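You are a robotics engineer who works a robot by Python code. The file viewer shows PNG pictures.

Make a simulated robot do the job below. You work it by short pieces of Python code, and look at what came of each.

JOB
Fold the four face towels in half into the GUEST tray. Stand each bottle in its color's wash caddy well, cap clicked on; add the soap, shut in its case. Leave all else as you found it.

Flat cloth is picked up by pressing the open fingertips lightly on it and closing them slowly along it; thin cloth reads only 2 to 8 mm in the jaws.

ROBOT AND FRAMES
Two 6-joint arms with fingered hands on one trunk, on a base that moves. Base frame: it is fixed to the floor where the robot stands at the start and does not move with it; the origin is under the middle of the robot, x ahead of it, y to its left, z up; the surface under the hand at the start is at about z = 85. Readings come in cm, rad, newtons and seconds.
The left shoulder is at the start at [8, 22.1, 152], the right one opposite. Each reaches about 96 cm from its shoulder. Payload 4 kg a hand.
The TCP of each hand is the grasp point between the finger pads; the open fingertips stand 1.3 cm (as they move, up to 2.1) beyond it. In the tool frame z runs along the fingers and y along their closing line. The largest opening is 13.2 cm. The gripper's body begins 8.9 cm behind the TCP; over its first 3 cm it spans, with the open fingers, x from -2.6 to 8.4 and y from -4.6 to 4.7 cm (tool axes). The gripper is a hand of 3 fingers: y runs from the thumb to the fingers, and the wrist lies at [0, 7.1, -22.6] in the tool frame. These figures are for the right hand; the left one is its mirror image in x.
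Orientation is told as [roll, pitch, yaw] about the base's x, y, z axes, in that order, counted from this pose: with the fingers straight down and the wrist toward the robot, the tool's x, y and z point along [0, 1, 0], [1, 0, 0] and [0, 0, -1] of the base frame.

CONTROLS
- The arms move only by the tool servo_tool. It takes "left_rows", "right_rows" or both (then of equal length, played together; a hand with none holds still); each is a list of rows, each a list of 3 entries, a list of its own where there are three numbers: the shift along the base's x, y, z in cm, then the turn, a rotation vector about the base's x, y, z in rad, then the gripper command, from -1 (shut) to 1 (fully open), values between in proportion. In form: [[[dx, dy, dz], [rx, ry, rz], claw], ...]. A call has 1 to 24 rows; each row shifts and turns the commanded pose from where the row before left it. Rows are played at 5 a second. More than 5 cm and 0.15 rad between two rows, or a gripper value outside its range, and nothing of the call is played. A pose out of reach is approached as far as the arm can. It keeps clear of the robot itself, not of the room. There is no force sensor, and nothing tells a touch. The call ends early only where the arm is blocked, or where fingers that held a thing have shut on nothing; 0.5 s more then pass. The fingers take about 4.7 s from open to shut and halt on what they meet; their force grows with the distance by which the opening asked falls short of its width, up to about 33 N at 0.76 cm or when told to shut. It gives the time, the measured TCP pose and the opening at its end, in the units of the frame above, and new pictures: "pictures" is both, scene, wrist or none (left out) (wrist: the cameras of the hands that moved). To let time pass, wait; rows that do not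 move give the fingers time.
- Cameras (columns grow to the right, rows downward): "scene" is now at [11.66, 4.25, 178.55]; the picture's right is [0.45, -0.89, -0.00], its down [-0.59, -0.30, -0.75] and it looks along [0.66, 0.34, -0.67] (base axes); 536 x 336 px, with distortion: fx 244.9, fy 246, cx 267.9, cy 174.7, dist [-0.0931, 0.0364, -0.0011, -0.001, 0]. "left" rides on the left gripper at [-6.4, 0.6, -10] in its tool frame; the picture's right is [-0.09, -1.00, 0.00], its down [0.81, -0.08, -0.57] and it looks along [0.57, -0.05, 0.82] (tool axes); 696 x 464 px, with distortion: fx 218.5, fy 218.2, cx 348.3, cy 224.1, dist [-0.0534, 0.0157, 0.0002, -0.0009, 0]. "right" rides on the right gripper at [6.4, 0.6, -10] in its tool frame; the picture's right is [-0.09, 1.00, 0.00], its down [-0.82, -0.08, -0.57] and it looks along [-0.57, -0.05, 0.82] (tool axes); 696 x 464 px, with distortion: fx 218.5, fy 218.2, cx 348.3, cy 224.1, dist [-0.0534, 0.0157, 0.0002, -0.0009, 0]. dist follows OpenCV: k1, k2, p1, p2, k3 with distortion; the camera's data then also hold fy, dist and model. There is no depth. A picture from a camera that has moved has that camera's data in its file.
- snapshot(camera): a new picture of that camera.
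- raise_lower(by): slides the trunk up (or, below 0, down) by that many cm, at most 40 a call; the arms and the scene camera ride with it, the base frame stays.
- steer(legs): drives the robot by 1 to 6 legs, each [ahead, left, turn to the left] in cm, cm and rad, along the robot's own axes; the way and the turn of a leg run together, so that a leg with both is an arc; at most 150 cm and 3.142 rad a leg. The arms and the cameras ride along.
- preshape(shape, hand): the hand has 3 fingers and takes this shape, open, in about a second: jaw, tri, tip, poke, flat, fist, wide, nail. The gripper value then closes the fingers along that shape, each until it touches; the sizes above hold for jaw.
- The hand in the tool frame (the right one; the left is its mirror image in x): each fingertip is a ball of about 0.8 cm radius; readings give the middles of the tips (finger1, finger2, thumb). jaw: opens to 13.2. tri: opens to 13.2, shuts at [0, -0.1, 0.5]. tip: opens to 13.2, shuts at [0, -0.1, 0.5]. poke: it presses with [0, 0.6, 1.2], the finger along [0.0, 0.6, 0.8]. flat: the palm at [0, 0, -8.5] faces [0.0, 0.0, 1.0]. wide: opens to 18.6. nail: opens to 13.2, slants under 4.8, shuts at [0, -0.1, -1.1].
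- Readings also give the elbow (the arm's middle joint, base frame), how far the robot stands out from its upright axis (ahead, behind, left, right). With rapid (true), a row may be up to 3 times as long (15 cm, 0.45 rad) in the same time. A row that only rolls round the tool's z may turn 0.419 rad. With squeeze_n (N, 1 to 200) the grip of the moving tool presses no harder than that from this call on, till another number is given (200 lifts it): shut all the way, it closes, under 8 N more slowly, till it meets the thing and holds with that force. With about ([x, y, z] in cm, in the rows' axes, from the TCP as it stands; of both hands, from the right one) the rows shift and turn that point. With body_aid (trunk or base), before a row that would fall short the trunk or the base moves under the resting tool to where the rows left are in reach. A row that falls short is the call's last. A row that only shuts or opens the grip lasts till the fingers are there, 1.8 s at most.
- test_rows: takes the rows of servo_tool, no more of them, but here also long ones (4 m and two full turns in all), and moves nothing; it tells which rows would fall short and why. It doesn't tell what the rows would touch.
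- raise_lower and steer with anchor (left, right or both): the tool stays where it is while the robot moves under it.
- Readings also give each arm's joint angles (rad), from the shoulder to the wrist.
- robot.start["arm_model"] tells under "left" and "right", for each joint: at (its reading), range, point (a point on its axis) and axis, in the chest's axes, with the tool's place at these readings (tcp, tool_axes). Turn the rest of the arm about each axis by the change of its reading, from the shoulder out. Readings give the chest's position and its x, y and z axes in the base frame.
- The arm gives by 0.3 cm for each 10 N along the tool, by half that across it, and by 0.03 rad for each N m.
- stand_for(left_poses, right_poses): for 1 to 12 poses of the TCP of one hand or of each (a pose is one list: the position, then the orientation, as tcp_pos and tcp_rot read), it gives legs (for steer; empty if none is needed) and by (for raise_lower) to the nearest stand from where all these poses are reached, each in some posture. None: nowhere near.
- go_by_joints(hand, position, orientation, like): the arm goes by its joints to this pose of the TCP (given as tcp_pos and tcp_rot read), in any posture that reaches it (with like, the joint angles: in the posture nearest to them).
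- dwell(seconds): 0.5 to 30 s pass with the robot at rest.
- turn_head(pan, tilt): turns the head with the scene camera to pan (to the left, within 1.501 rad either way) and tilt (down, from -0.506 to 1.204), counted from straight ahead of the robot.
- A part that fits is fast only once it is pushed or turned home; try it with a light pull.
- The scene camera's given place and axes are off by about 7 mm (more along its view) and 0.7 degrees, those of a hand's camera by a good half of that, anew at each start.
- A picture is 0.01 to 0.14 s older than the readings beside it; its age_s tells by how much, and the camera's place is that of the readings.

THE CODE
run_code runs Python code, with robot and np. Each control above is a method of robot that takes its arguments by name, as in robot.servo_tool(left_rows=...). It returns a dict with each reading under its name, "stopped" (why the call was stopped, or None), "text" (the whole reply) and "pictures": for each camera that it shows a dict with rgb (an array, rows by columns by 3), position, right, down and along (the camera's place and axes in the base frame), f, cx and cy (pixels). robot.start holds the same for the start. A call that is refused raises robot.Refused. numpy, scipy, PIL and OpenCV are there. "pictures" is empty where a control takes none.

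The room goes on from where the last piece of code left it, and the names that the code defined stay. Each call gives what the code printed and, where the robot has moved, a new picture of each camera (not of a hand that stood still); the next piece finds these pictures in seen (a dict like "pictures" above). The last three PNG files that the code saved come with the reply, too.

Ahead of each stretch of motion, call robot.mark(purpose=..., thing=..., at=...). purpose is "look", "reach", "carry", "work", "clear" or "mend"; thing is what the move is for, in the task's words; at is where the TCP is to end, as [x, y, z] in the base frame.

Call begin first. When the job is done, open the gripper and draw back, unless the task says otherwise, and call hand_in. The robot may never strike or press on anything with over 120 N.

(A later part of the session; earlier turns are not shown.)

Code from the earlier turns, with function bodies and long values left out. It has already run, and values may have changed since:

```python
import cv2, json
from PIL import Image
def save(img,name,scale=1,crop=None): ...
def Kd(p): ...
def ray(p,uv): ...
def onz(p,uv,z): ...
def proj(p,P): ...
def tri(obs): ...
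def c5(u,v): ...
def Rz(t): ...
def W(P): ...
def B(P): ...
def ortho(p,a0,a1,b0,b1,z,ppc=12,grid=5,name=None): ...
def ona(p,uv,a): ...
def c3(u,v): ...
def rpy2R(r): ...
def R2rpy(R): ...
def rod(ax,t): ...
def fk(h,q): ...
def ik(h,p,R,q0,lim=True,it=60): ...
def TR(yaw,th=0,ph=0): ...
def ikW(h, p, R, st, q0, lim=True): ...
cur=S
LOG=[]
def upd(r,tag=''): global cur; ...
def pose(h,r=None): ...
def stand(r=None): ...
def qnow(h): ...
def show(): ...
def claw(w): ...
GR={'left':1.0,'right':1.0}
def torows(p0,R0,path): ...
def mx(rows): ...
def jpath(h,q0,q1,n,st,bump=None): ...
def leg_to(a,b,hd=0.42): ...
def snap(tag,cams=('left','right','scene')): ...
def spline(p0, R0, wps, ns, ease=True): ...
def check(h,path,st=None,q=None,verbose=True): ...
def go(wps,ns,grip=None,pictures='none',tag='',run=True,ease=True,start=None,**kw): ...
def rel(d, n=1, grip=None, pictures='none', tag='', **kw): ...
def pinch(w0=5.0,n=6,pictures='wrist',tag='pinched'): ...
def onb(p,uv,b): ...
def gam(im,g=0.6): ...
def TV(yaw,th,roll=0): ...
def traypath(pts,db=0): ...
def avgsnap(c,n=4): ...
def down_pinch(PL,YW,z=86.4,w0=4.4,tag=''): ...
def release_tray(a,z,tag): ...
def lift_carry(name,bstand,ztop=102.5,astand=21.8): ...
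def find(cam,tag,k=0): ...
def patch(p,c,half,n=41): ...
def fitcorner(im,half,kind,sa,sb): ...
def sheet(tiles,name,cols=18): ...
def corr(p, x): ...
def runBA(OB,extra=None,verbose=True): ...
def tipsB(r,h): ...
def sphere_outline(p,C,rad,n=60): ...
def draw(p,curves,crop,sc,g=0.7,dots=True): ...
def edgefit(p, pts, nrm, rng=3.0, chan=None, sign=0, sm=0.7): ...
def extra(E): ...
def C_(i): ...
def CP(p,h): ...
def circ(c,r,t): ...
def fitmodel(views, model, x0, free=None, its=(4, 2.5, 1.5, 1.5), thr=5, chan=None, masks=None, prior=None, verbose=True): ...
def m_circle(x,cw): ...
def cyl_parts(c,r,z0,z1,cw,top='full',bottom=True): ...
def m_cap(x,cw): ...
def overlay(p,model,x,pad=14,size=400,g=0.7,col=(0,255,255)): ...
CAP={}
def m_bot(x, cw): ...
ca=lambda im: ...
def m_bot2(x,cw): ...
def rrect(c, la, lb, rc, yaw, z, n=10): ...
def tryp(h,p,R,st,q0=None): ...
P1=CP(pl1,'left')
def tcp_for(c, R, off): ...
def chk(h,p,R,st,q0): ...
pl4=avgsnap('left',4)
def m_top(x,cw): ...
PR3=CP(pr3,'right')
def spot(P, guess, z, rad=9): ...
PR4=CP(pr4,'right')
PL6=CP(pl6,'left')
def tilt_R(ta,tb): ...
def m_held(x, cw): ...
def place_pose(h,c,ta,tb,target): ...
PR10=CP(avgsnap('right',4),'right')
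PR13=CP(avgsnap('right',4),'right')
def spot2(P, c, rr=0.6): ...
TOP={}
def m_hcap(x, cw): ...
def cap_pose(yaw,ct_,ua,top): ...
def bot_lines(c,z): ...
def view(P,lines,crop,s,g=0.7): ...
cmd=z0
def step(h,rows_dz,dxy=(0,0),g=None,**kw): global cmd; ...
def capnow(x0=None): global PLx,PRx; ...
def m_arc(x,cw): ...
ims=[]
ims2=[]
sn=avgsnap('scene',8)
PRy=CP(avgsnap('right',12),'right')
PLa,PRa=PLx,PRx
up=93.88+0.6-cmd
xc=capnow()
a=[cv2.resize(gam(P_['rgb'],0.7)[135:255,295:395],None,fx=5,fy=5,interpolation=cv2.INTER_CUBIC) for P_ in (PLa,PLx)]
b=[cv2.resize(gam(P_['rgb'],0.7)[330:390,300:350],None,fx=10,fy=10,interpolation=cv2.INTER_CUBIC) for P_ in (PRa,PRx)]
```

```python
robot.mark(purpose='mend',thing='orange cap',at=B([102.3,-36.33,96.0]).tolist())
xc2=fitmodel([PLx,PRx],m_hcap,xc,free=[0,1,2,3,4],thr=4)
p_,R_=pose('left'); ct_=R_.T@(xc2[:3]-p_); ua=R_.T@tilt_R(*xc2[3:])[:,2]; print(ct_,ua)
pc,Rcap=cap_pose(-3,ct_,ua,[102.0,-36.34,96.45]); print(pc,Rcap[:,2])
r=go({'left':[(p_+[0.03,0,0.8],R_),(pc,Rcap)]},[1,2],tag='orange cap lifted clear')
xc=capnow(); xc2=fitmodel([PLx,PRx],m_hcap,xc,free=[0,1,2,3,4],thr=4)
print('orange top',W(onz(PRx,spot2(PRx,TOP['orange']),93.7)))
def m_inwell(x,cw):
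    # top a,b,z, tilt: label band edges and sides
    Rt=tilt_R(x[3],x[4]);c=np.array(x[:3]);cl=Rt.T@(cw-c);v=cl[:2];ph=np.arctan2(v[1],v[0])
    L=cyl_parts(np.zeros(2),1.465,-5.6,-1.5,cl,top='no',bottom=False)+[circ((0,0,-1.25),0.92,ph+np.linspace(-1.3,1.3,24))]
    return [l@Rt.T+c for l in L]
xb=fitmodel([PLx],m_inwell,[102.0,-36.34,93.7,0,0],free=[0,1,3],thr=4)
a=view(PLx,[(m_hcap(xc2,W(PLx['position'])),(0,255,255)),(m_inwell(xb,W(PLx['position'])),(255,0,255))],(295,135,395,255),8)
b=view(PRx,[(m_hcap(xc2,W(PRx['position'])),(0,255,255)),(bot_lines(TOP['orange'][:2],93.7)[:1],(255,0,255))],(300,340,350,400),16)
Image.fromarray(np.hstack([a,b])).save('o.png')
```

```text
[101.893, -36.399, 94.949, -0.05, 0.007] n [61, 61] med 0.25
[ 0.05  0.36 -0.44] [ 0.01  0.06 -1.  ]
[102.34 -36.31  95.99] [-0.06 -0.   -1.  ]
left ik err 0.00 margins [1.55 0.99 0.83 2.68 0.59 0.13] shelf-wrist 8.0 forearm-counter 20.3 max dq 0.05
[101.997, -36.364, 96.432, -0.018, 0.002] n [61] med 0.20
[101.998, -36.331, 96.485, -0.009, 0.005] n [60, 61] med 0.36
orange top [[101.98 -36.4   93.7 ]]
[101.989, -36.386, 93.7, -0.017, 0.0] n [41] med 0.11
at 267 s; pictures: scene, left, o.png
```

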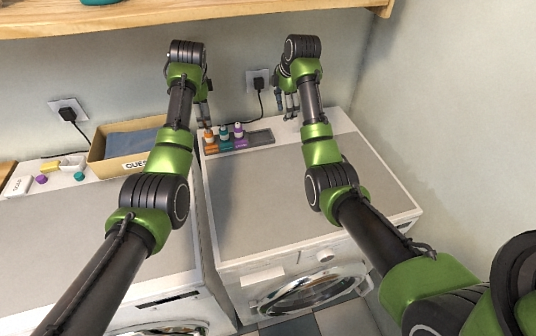

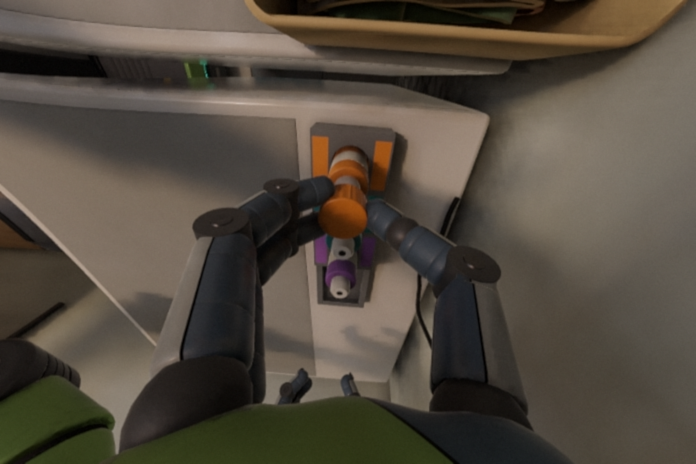

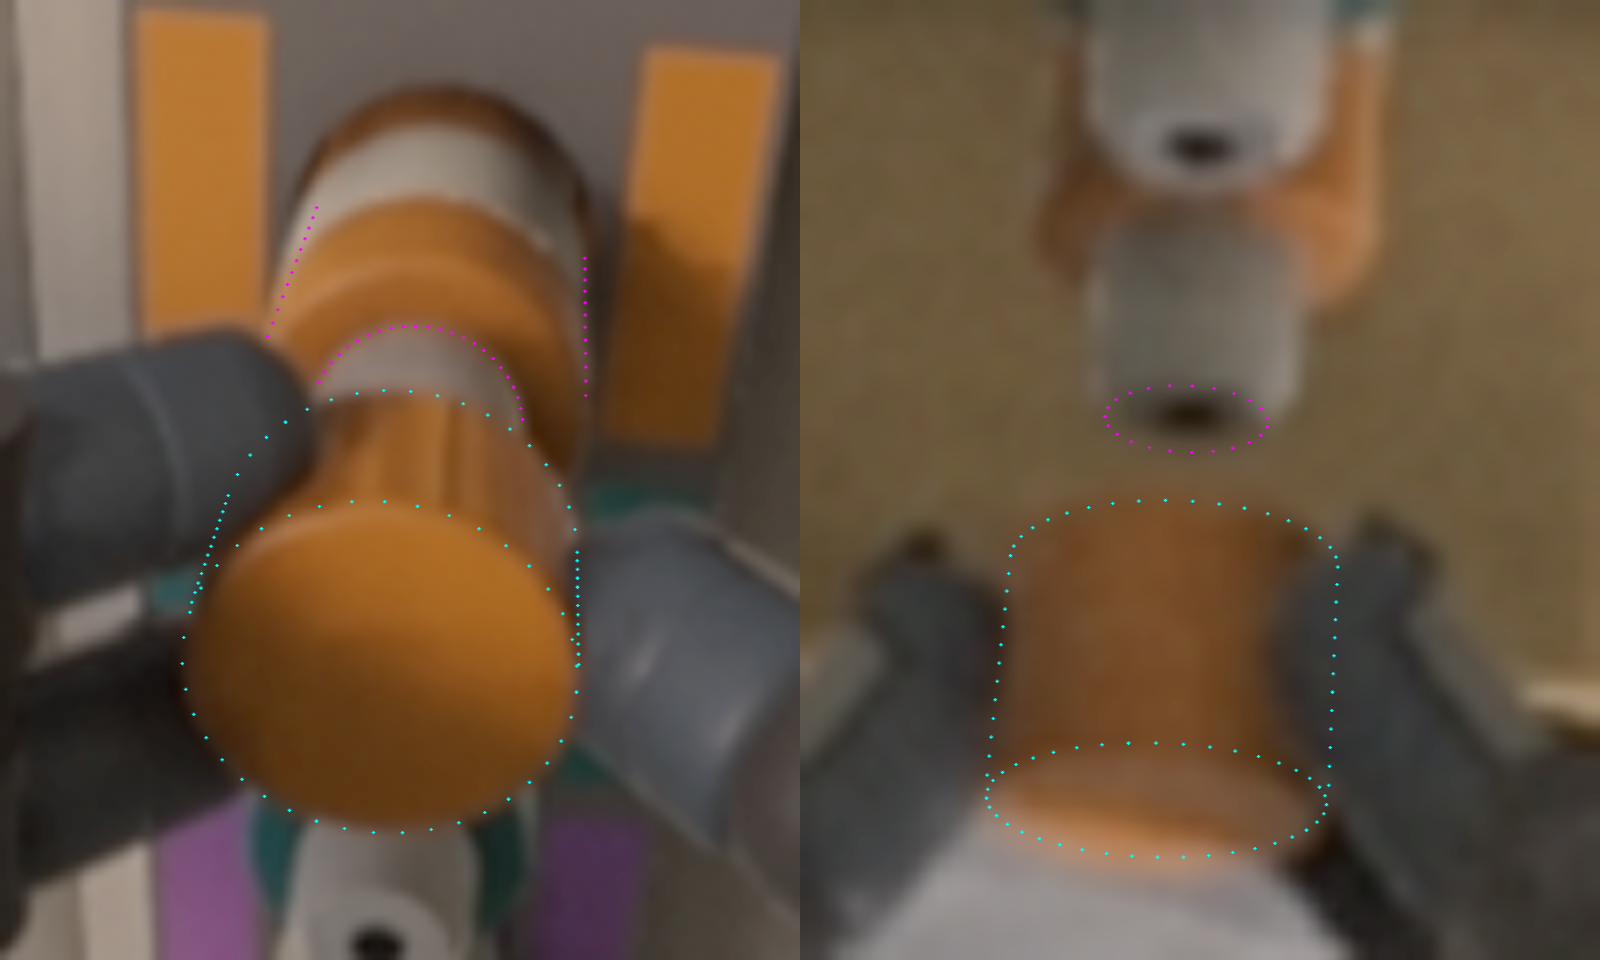

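```python
robot.mark(purpose='work',thing='orange cap',at=B([102.33,-36.33,93.7]).tolist())
cmd=pose('left')[0][2]; p_,R_=pose('left'); ct_=R_.T@(xc[:3]-p_); print(p_,ct_)
step('left',[-0.5,-0.7,-0.6,-0.5,-0.45,-0.4],dxy=(-0.02,-0.01))
xc=capnow()
a=view(PLx,[(m_hcap(xc,W(PLx['position'])),(0,255,255))],(295,135,395,255),8)
b=cv2.resize(gam(PRx['rgb'],0.7)[330:390,300:350],None,fx=16,fy=16,interpolation=cv2.INTER_CUBIC)
Image.fromarray(np.hstack([a,b])).save('o.png')
```

```text
[102.35 -36.27  96.07] [ 0.11  0.37 -0.34]
cmd 92.92 tcp [102.36 -36.28  93.71] lag 0.79 z [-0.05 -0.   -1.  ] w 2.04 [[-1.18, 1.64, 0.43], [1.19, 1.82, 0.42], [-0.02, -1.64, 0.27]]
[101.988, -36.353, 94.197, -0.025, 0.02] n [59] med 0.21
at 269 s; pictures: scene, left, o.png
```

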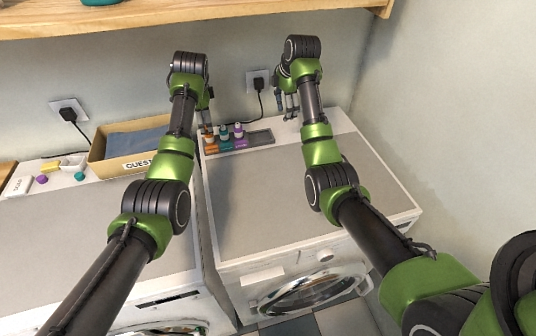

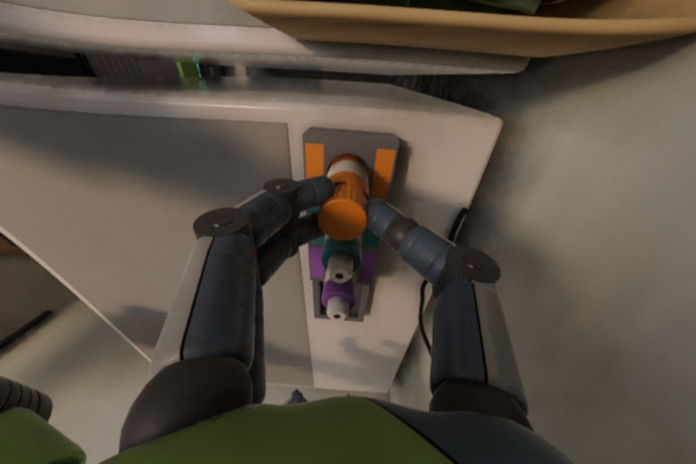

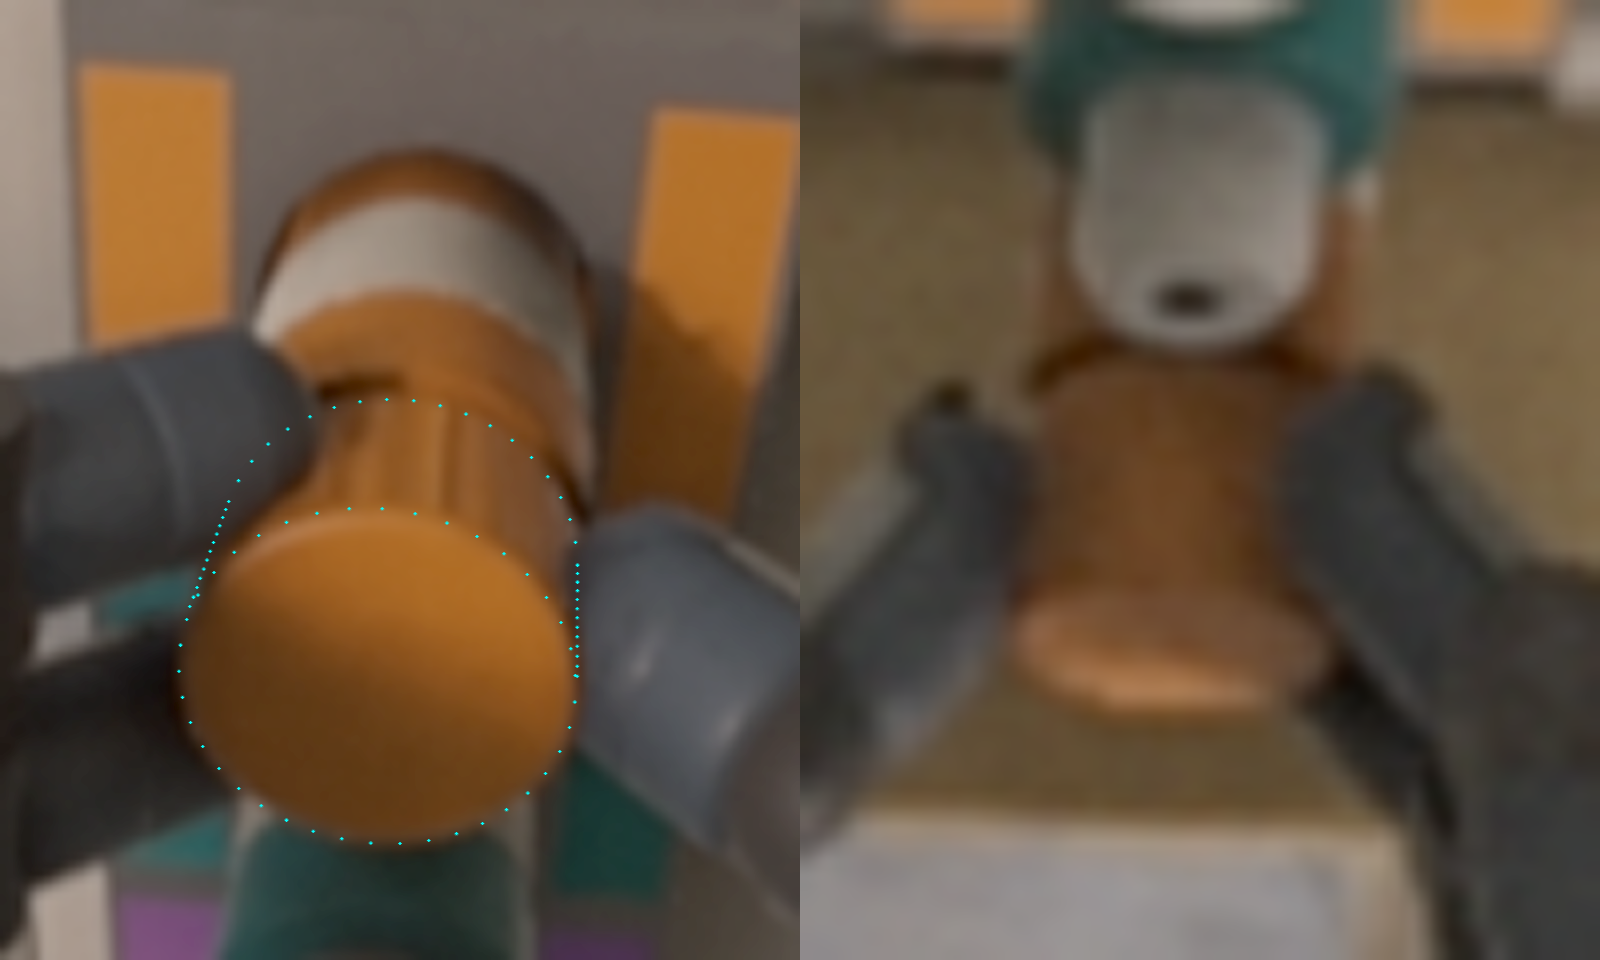

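```python
PLa,PRa=PLx,PRx
up=93.85+0.6-cmd
step('left',[up*0.55,up*0.45])
xc=capnow()
def pair(crL=(295,135,395,255),crR=(300,330,350,390)):
    a=[cv2.resize(gam(P_['rgb'],0.7)[crL[1]:crL[3],crL[0]:crL[2]],(500,600),interpolation=cv2.INTER_CUBIC) for P_ in (PLa,PLx)]
    b=[cv2.resize(gam(P_['rgb'],0.7)[crR[1]:crR[3],crR[0]:crR[2]],(500,600),interpolation=cv2.INTER_CUBIC) for P_ in (PRa,PRx)]
    Image.fromarray(np.vstack([np.hstack(a),np.hstack(b)])).save('o.png')
pair()
```

```text
cmd 94.45 tcp [102.35 -36.3   94.42] lag -0.03 z [-0.06 -0.   -1.  ] w 2.04 [[-1.18, 1.64, 0.43], [1.19, 1.82, 0.42], [-0.02, -1.64, 0.27]]
[102.008, -36.336, 94.882, -0.012, 0.005] n [60] med 0.19
at 270 s; pictures: scene, left, o.png
```

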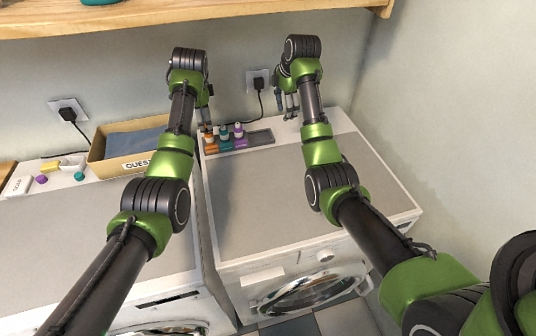

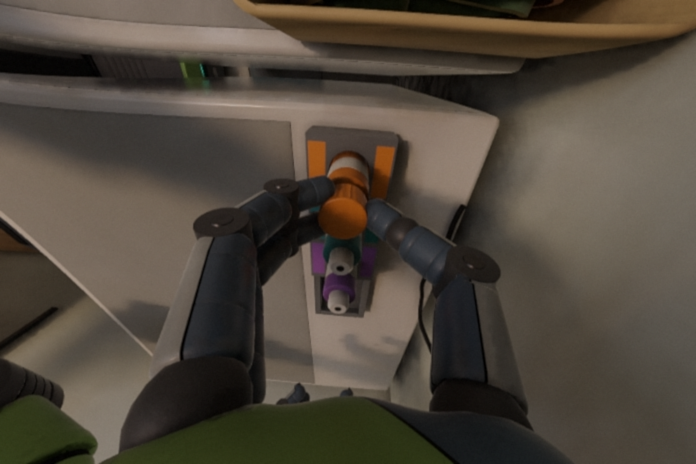

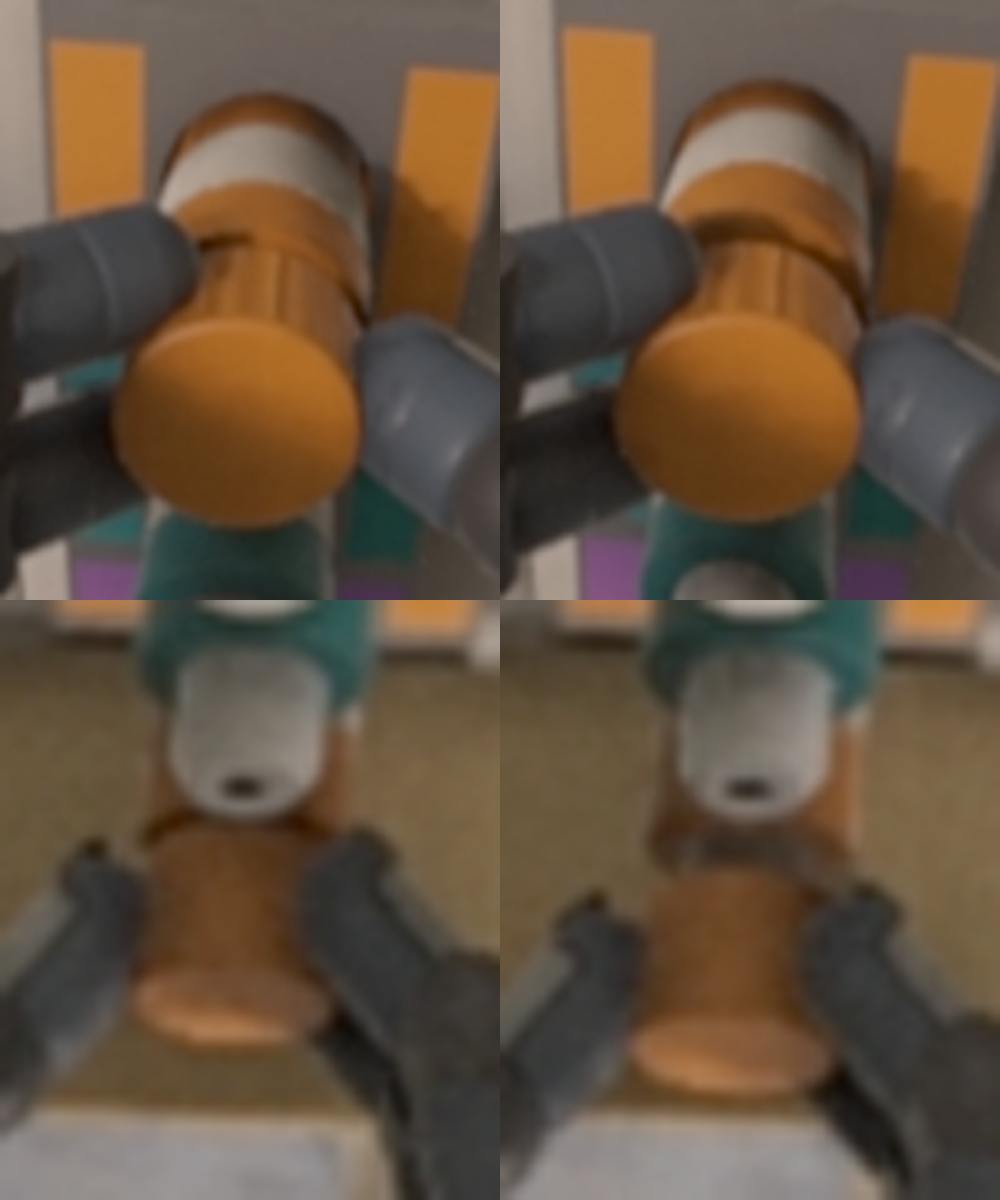

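```python
robot.mark(purpose='mend',thing='orange cap',at=B([102.35,-36.3,96.9]).tolist())
step('left',[0.9,1.0,0.55],squeeze_n=30)
xc=capnow(); xc2=fitmodel([PLx,PRx],m_hcap,xc,free=[0,1,2,3,4],thr=4)
print('orange top',W(onz(PRx,spot2(PRx,TOP['orange']),93.7)))
xb=fitmodel([PLx],m_inwell,[102.0,-36.34,93.7,0,0],free=[0,1,3],thr=4)
a=view(PLx,[(m_hcap(xc2,W(PLx['position'])),(0,255,255)),(m_inwell(xb,W(PLx['position'])),(255,0,255))],(295,135,395,255),8)
b=view(PRx,[(m_hcap(xc2,W(PRx['position'])),(0,255,255)),(bot_lines(TOP['orange'][:2],93.7)[:1],(255,0,255))],(300,345,350,405),16)
Image.fromarray(np.hstack([a,b])).save('o.png')
print(r['text'][-400:]); print(cur['text'][-600:])
```

```text
cmd 96.90 tcp [102.34 -36.23  96.82] lag -0.08 z [-0.06 -0.   -1.  ] w 2.06 [[-1.18, 1.64, 0.43], [1.19, 1.82, 0.42], [-0.01, -1.6, 0.15]]
[101.991, -36.317, 97.213, -0.022, 0.001] n [61] med 0.20
[101.991, -36.307, 97.229, 0.01, 0.007] n [63, 70] med 0.41
orange top [[102.01 -36.38  93.7 ]]
[101.992, -36.38, 93.7, -0.023, 0.0] n [40] med 0.10
66, -1.552, 2.943]
right_elbow: [83.2, -28.8, 100.9]
left joints allow a turn about the tool's z of: [0.0, -0.698]
trunk travel left (down, up): [-43.6, 40.4]
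robot x, y, heading: [35.64, -22.21, 0.396]
stands out: [86.0, 29.0, 31.0, 34.0]
chest position: [36.17, -22.26, 118.29]
chest axes: [[0.9233, 0.3841, -0.0042], [-0.3841, 0.9233, 0.0007], [0.0042, 0.0009, 1.0]]
head pan, tilt: [-0.25, 0.852]
rot: [-0.004, -0.004, -2.555]
right_gripper_width: 3.95
right_shape: jaw
right_fingertips: [[1.19, 2.83, 0.49], [-1.22, 2.8, 0.47], [0.03, -2.97, 0.4]]
right_joint angles: [0.065, 0.99, 0.0, 1.243, 0.166, -1.552, 2.943]
right_elbow: [83.2, -28.8, 100.9]
left joints allow a turn about the tool's z of: [0.0, -0.698]
trunk travel left (down, up): [-43.6, 40.4]
robot x, y, heading: [35.64, -22.21, 0.396]
stands out: [86.0, 29.0, 31.0, 34.0]
chest position: [36.18, -22.25, 118.29]
chest axes: [[0.9233, 0.3841, -0.0043], [-0.3841, 0.9233, 0.0007], [0.0043, 0.001, 1.0]]
head pan, tilt: [-0.25, 0.852]
at 271 s; pictures: scene, left, o.png
```

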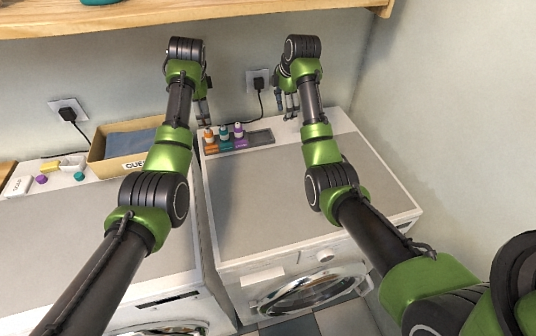

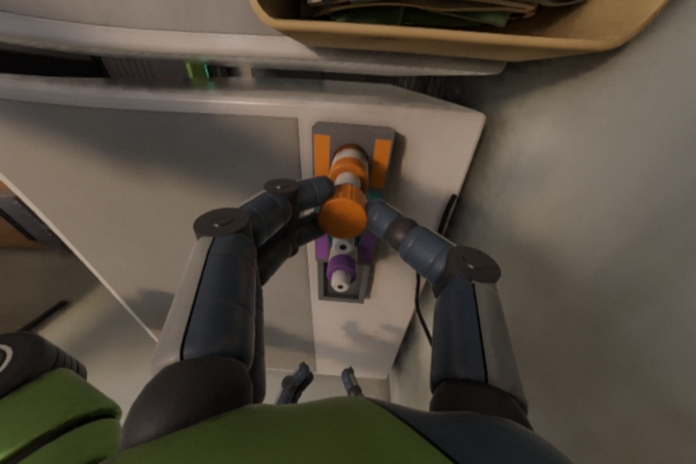

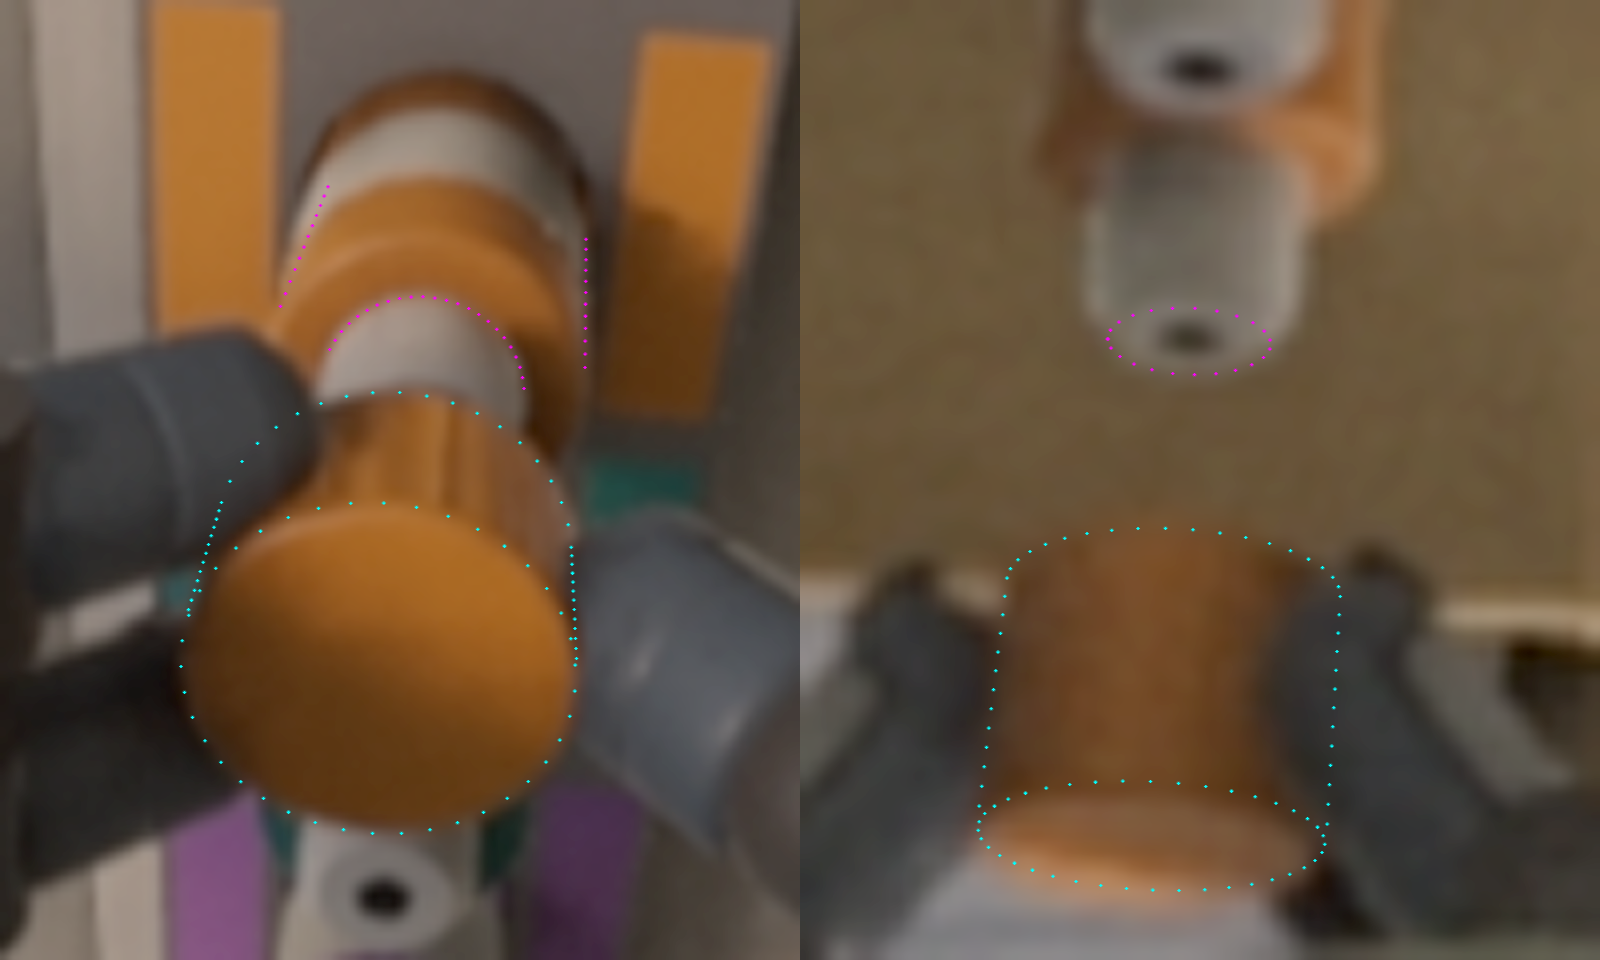

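```python
robot.mark(purpose='work',thing='orange cap',at=B([102.33,-36.33,93.6]).tolist())
def extra_read(): print('   chest',cur['chest position'],cur['chest axes'][2],'right z %.2f'%pose('right')[0][2])
extra_read()
step('left',[-0.7,-1.0,-0.8,-0.6,-0.5,-0.45,-0.35],dxy=(0,-0.04)); extra_read()
xc=capnow()
step('left',[-0.25,-0.25,0]); extra_read()
xc=capnow()
step('left',[-0.2,-0.2,0]); extra_read()
PLa,PRa=PLx,PRx
xc=capnow()
pair()
```

```text
chest [36.18, -22.25, 118.29] [0.0043, 0.001, 1.0] right z 95.99
cmd 92.50 tcp [102.31 -36.28  93.58] lag 1.08 z [-0.05 -0.01 -1.  ] w 2.18 [[-1.18, 1.64, 0.43], [1.19, 1.82, 0.42], [-0.01, -1.55, 0.18]]
   chest [35.89, -22.37, 118.32] [0.0017, -0.0001, 1.0] right z 96.07
[101.932, -36.357, 94.199, -0.044, 0.021] n [59] med 0.23
cmd 92.00 tcp [102.37 -36.31  93.55] lag 1.55 z [-0.04 -0.01 -1.  ] w 2.21 [[-1.18, 1.64, 0.43], [1.19, 1.82, 0.42], [-0.01, -1.55, 0.18]]
   chest [35.79, -22.4, 118.32] [0.0008, -0.0003, 1.0] right z 96.13
[101.952, -36.376, 94.205, -0.05, 0.017] n [58] med 0.20
cmd 91.60 tcp [102.39 -36.32  93.46] lag 1.86 z [-0.05 -0.01 -1.  ] w 2.29 [[-1.21, 1.62, 0.27], [1.19, 1.82, 0.42], [-0.01, -1.55, 0.18]]
   chest [35.74, -22.42, 118.31] [0.0004, -0.0005, 1.0] right z 96.13
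[101.992, -36.391, 94.113, -0.037, 0.017] n [58] med 0.20
at 275 s; pictures: scene, left, o.png
```

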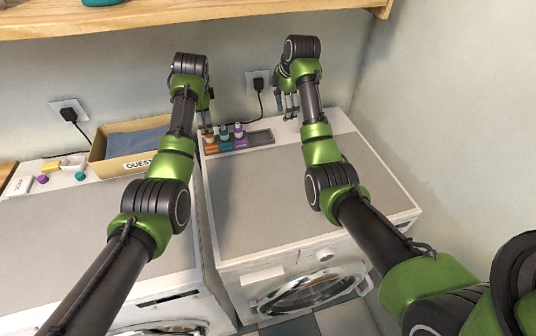

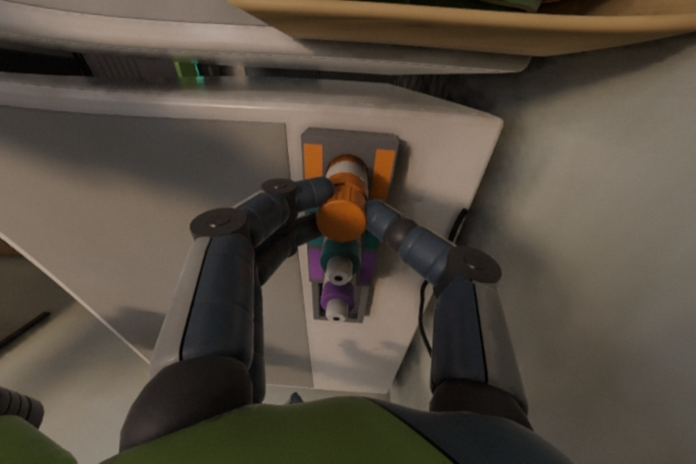

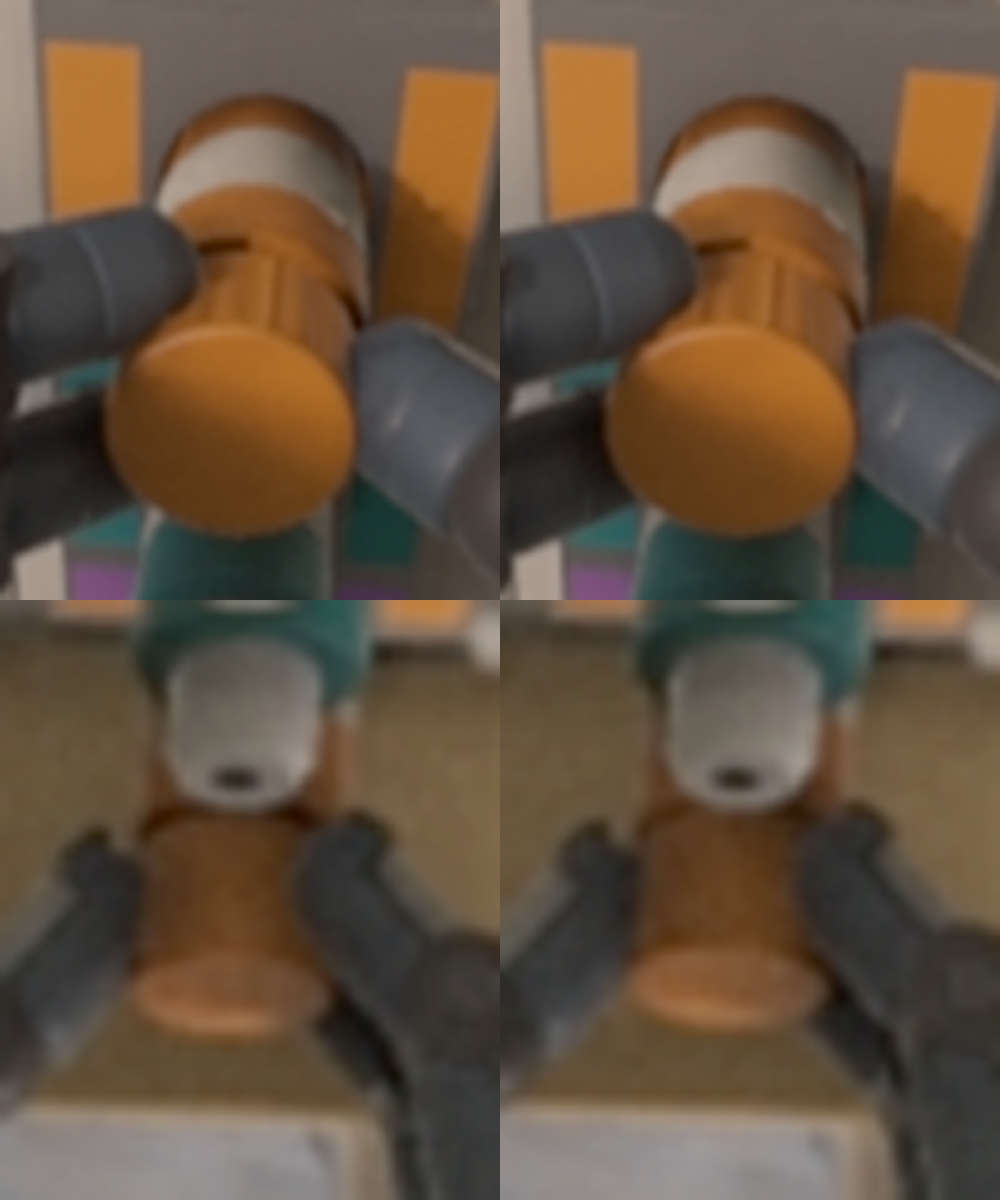

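```python
PLa,PRa=PLx,PRx
up=93.7+0.6-cmd
step('left',[up*0.4,up*0.35,up*0.25])
xc=capnow()
pair()
```

```text
cmd 94.30 tcp [102.26 -36.32  94.24] lag -0.06 z [-0.06 -0.   -1.  ] w 2.16 [[-1.27, 1.66, 0.53], [1.24, 1.88, 0.53], [-0.01, -1.55, 0.18]]
[101.798, -36.381, 94.711, -0.065, 0.009] n [58] med 0.25
at 276 s; pictures: scene, left, o.png
```

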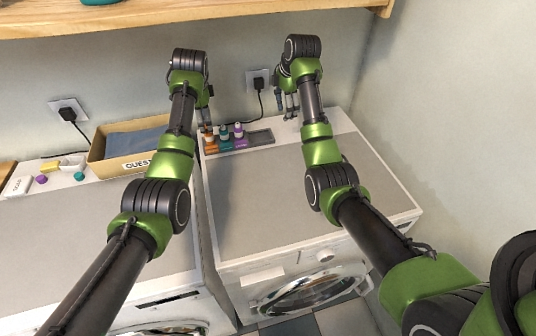

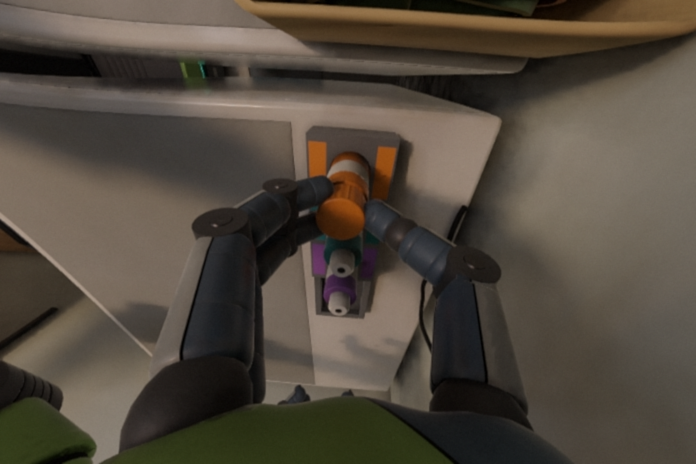

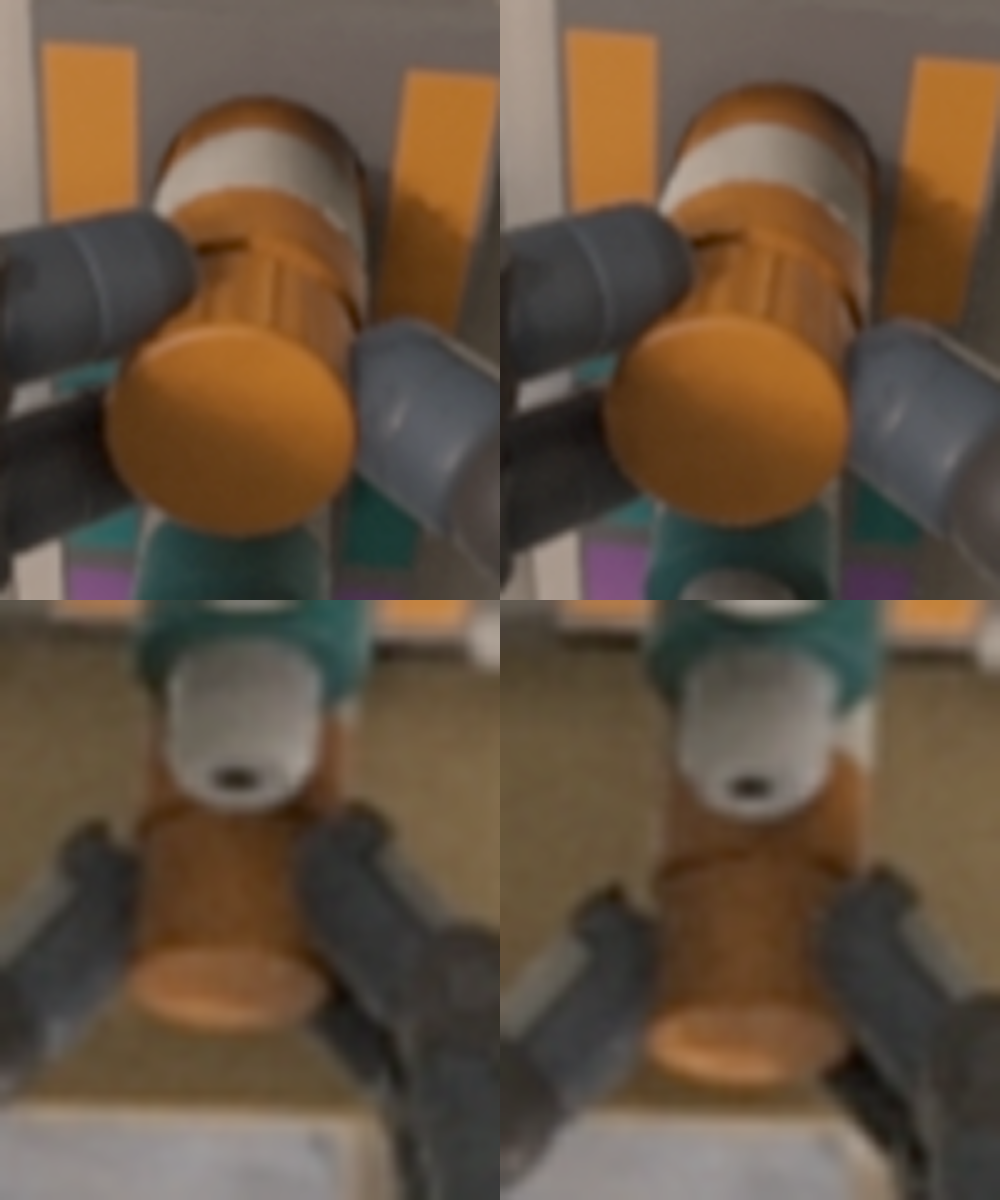

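```python
PL4=CP(pl4,'left')
cand=[(i,l) for i,l in enumerate(LOG) if l['cam']=='left']
good=[]
for i,l in cand:
    P_=CP(l['p'],'left'); cw=W(P_['position']); u=proj(P_,B(np.array([[106.5,9.5,87.5]])))[0]; d=np.linalg.norm(cw-[106.5,9.5,87.5])
    if 30<u[0]<666 and 20<u[1]<390 and d<36 and (np.array(P_['along'])@(B([106.5,9.5,87.5])-P_['position']))>0: good.append((i,l['tag'],u.round(0).tolist(),round(d,1)))
print(good)
ims=[]
for P_ in [P1,PL4]+[CP(LOG[g[0]]['p'],'left') for g in good[:6]]:
    ims.append(gam(ortho(P_,97,112,2,17,87.5,ppc=26,grid=2),0.7))
while len(ims)<8: ims.append(np.zeros_like(ims[0]))
Image.fromarray(np.vstack([np.hstack(ims[:4]),np.hstack(ims[4:8])])).save('o.png')
```

```text
[(120, 'over orange cap', [288.0, 311.0], np.float64(25.2)), (122, 'cap lifted', [414.0, 270.0], np.float64(30.7))]
at 276 s; pictures: o.png
```

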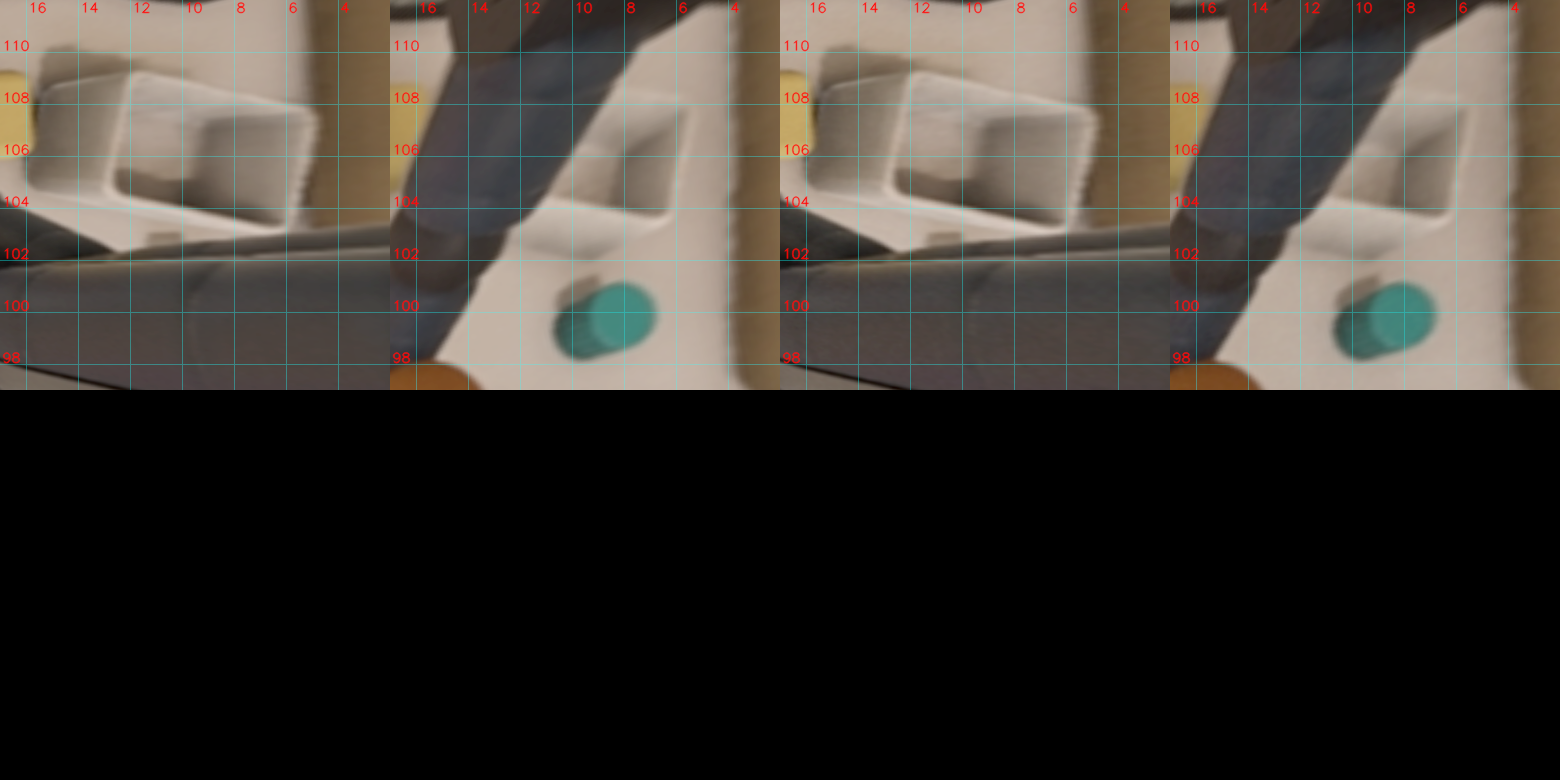

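```python
rec=[l for l in LOG if l['tag']=='orange over well'][-1]['r']
p6=W(np.array(rec['right_tcp_pos'])); R6=TV(28,0); print(p6)
def on_toolx(P,uv,p,R,x):
    o=W(P['position']); v=W(ray(P,np.array(uv,float))[0]); t=(x-R[:,0]@(o-p))/(R[:,0]@v); return R.T@(o+t*v-p)
f5=lambda x,y:(280+(x+0.5)/5-0.5,240+(y+0.5)/5-0.5)
for n,uv,x in (('thumb tip',f5(465,478),0),('thumb mid',f5(527,556),-0.7),('thumb mid edge',f5(560,545),-0.7),('thumb knuckle',f5(642,665),-1.0),('thumb knuckle edge',f5(692,665),-1.0),
               ('finger tip',f5(292,480),-1.2),('finger mid',f5(215,545),-2.0),('finger mid edge',f5(180,545),-2.0),('finger knuckle',f5(158,720),-2.1),('finger knuckle edge',f5(117,720),-2.1)):
    print(n,on_toolx(PL6,uv,p6,R6,x))
# tray's left wall and case from the two left pictures
save(gam(PL4['rgb'],0.7),'l.png',6,(310,230,470,360))
print(W(onz(PL4,(333,293),92.5)),W(onz(PL4,(420,301),92.5)))
```

```text
[102.03 -36.01  94.55]
thumb tip [-0.   -1.77  0.62]
thumb mid [-0.7  -2.94 -1.66]
thumb mid edge [-0.7  -3.68 -1.55]
thumb knuckle [-1.   -4.8  -4.16]
thumb knuckle edge [-1.   -5.73 -4.3 ]
finger tip [-1.2   2.13  0.67]
finger mid [-2.    3.67 -0.93]
finger mid edge [-2.    4.48 -0.8 ]
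finger knuckle [-2.1   4.65 -4.21]
finger knuckle edge [-2.1   5.52 -4.1 ]
[[95.63  9.45 92.5 ]] [[105.58   9.72  92.5 ]]
at 276 s; pictures: l.png
```

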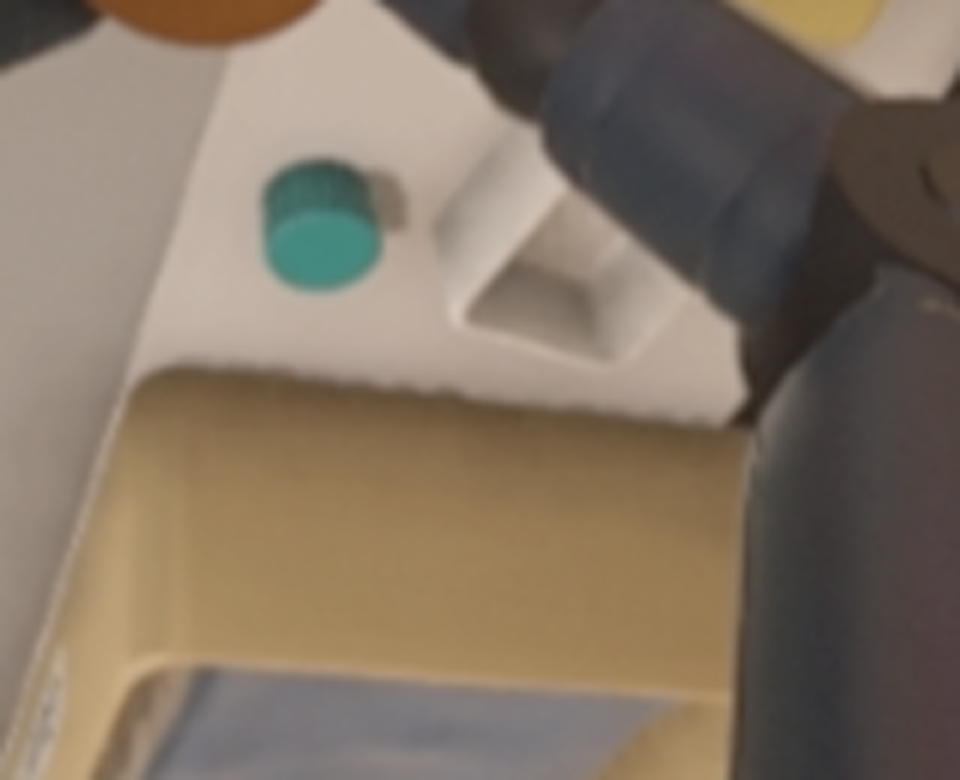

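```python
print('tray left wall',W(onz(PL4,(345,340.3),92.5)),W(onz(PL4,(345,290.5),85)))
step('left',[-0.35,-0.25],dxy=(0.15,0.03))
robot.mark(purpose='clear',thing='orange cap',at=B([102.3,-36.3,96.4]).tolist())
r=upd(robot.servo_tool(left_rows=[[[0,0,0],[0,0,0],claw(3.6)]],pictures='none'),'release orange cap');GR['left']=claw(3.6)
PL18=CP(avgsnap('left',4),'left'); p_,R_=pose('left'); print(p_,cur['left_gripper_width'])
xo=fitmodel([PL18],m_hcap,[101.95,-36.35,94.12,0,0],free=[0,1,2,3,4],thr=4)
R=TV(52,0); pt=tcp_for([100.14,7.22,86.05],R,[0,0.2,0.5]); print(pt)
robot.mark(purpose='reach',thing='teal cap',at=B(pt).tolist())
r=go({'left':[(p_+[0,0.3,2.7],TV(-2,-2)),((101,-27,96.8),TV(8,0)),((100.2,-6,96.5),TV(34,0)),((100.2,6.0,95.2),TV(49,0)),(pt+[0,0,4.2],R)]},[2,3,6,4,4],pictures='both',tag='over teal cap')
show()
PL19=CP(avgsnap('left',5),'left')
x=fitmodel([PL19],m_cap,CAP['teal'],free=[0,1])
Image.fromarray(overlay(PL19,m_cap,x)).save('o.png')
save(gam(PL19['rgb'],0.7),'l.png',1.6)
```

```text
tray left wall [[99.19 -0.18 92.5 ]] [[99.24  0.69 85.  ]]
cmd 93.70 tcp [102.42 -36.24  93.67] lag -0.03 z [-0.06 -0.   -1.  ] w 2.16 [[-1.19, 1.72, 0.34], [1.24, 1.88, 0.53], [-0.01, -1.55, 0.18]]
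[102.43 -36.26  93.61] 3.63
[102.108, -36.168, 94.276, -0.022, -0.007] n [77] med 0.20
[100.26   7.38  86.55]
left ik err 0.00 margins [1.55 1.01 0.84 2.44 0.37 0.13] shelf-wrist 7.6 forearm-counter 15.5 max dq 0.13
t 282.8 stand [ 23.35 -34.91  -0.03 118.29]
left [100.28   7.46  90.75] z [ 0.   -0.01 -1.  ] y [-0.62 -0.79  0.  ] w 3.59 q [ 0.27  0.98  1.09 -0.41 -1.49 -2.56] tips [[-1.17, 2.58, 0.54], [1.2, 2.6, 0.56], [0.06, -2.7, 0.4]]
right [100.51 -62.01  96.02] z [-0.01  0.   -1.  ] y [-0.99 -0.16  0.  ] w 3.95 q [ 0.07  0.99  1.24  0.17 -1.55  2.94] tips [[1.19, 2.83, 0.49], [-1.22, 2.8, 0.47], [0.03, -2.97, 0.4]]
[100.237, 7.243, 1.338, 85.037, 86.694] n [68] med 0.10
at 283 s; pictures: scene, left, o.png, l.png
```

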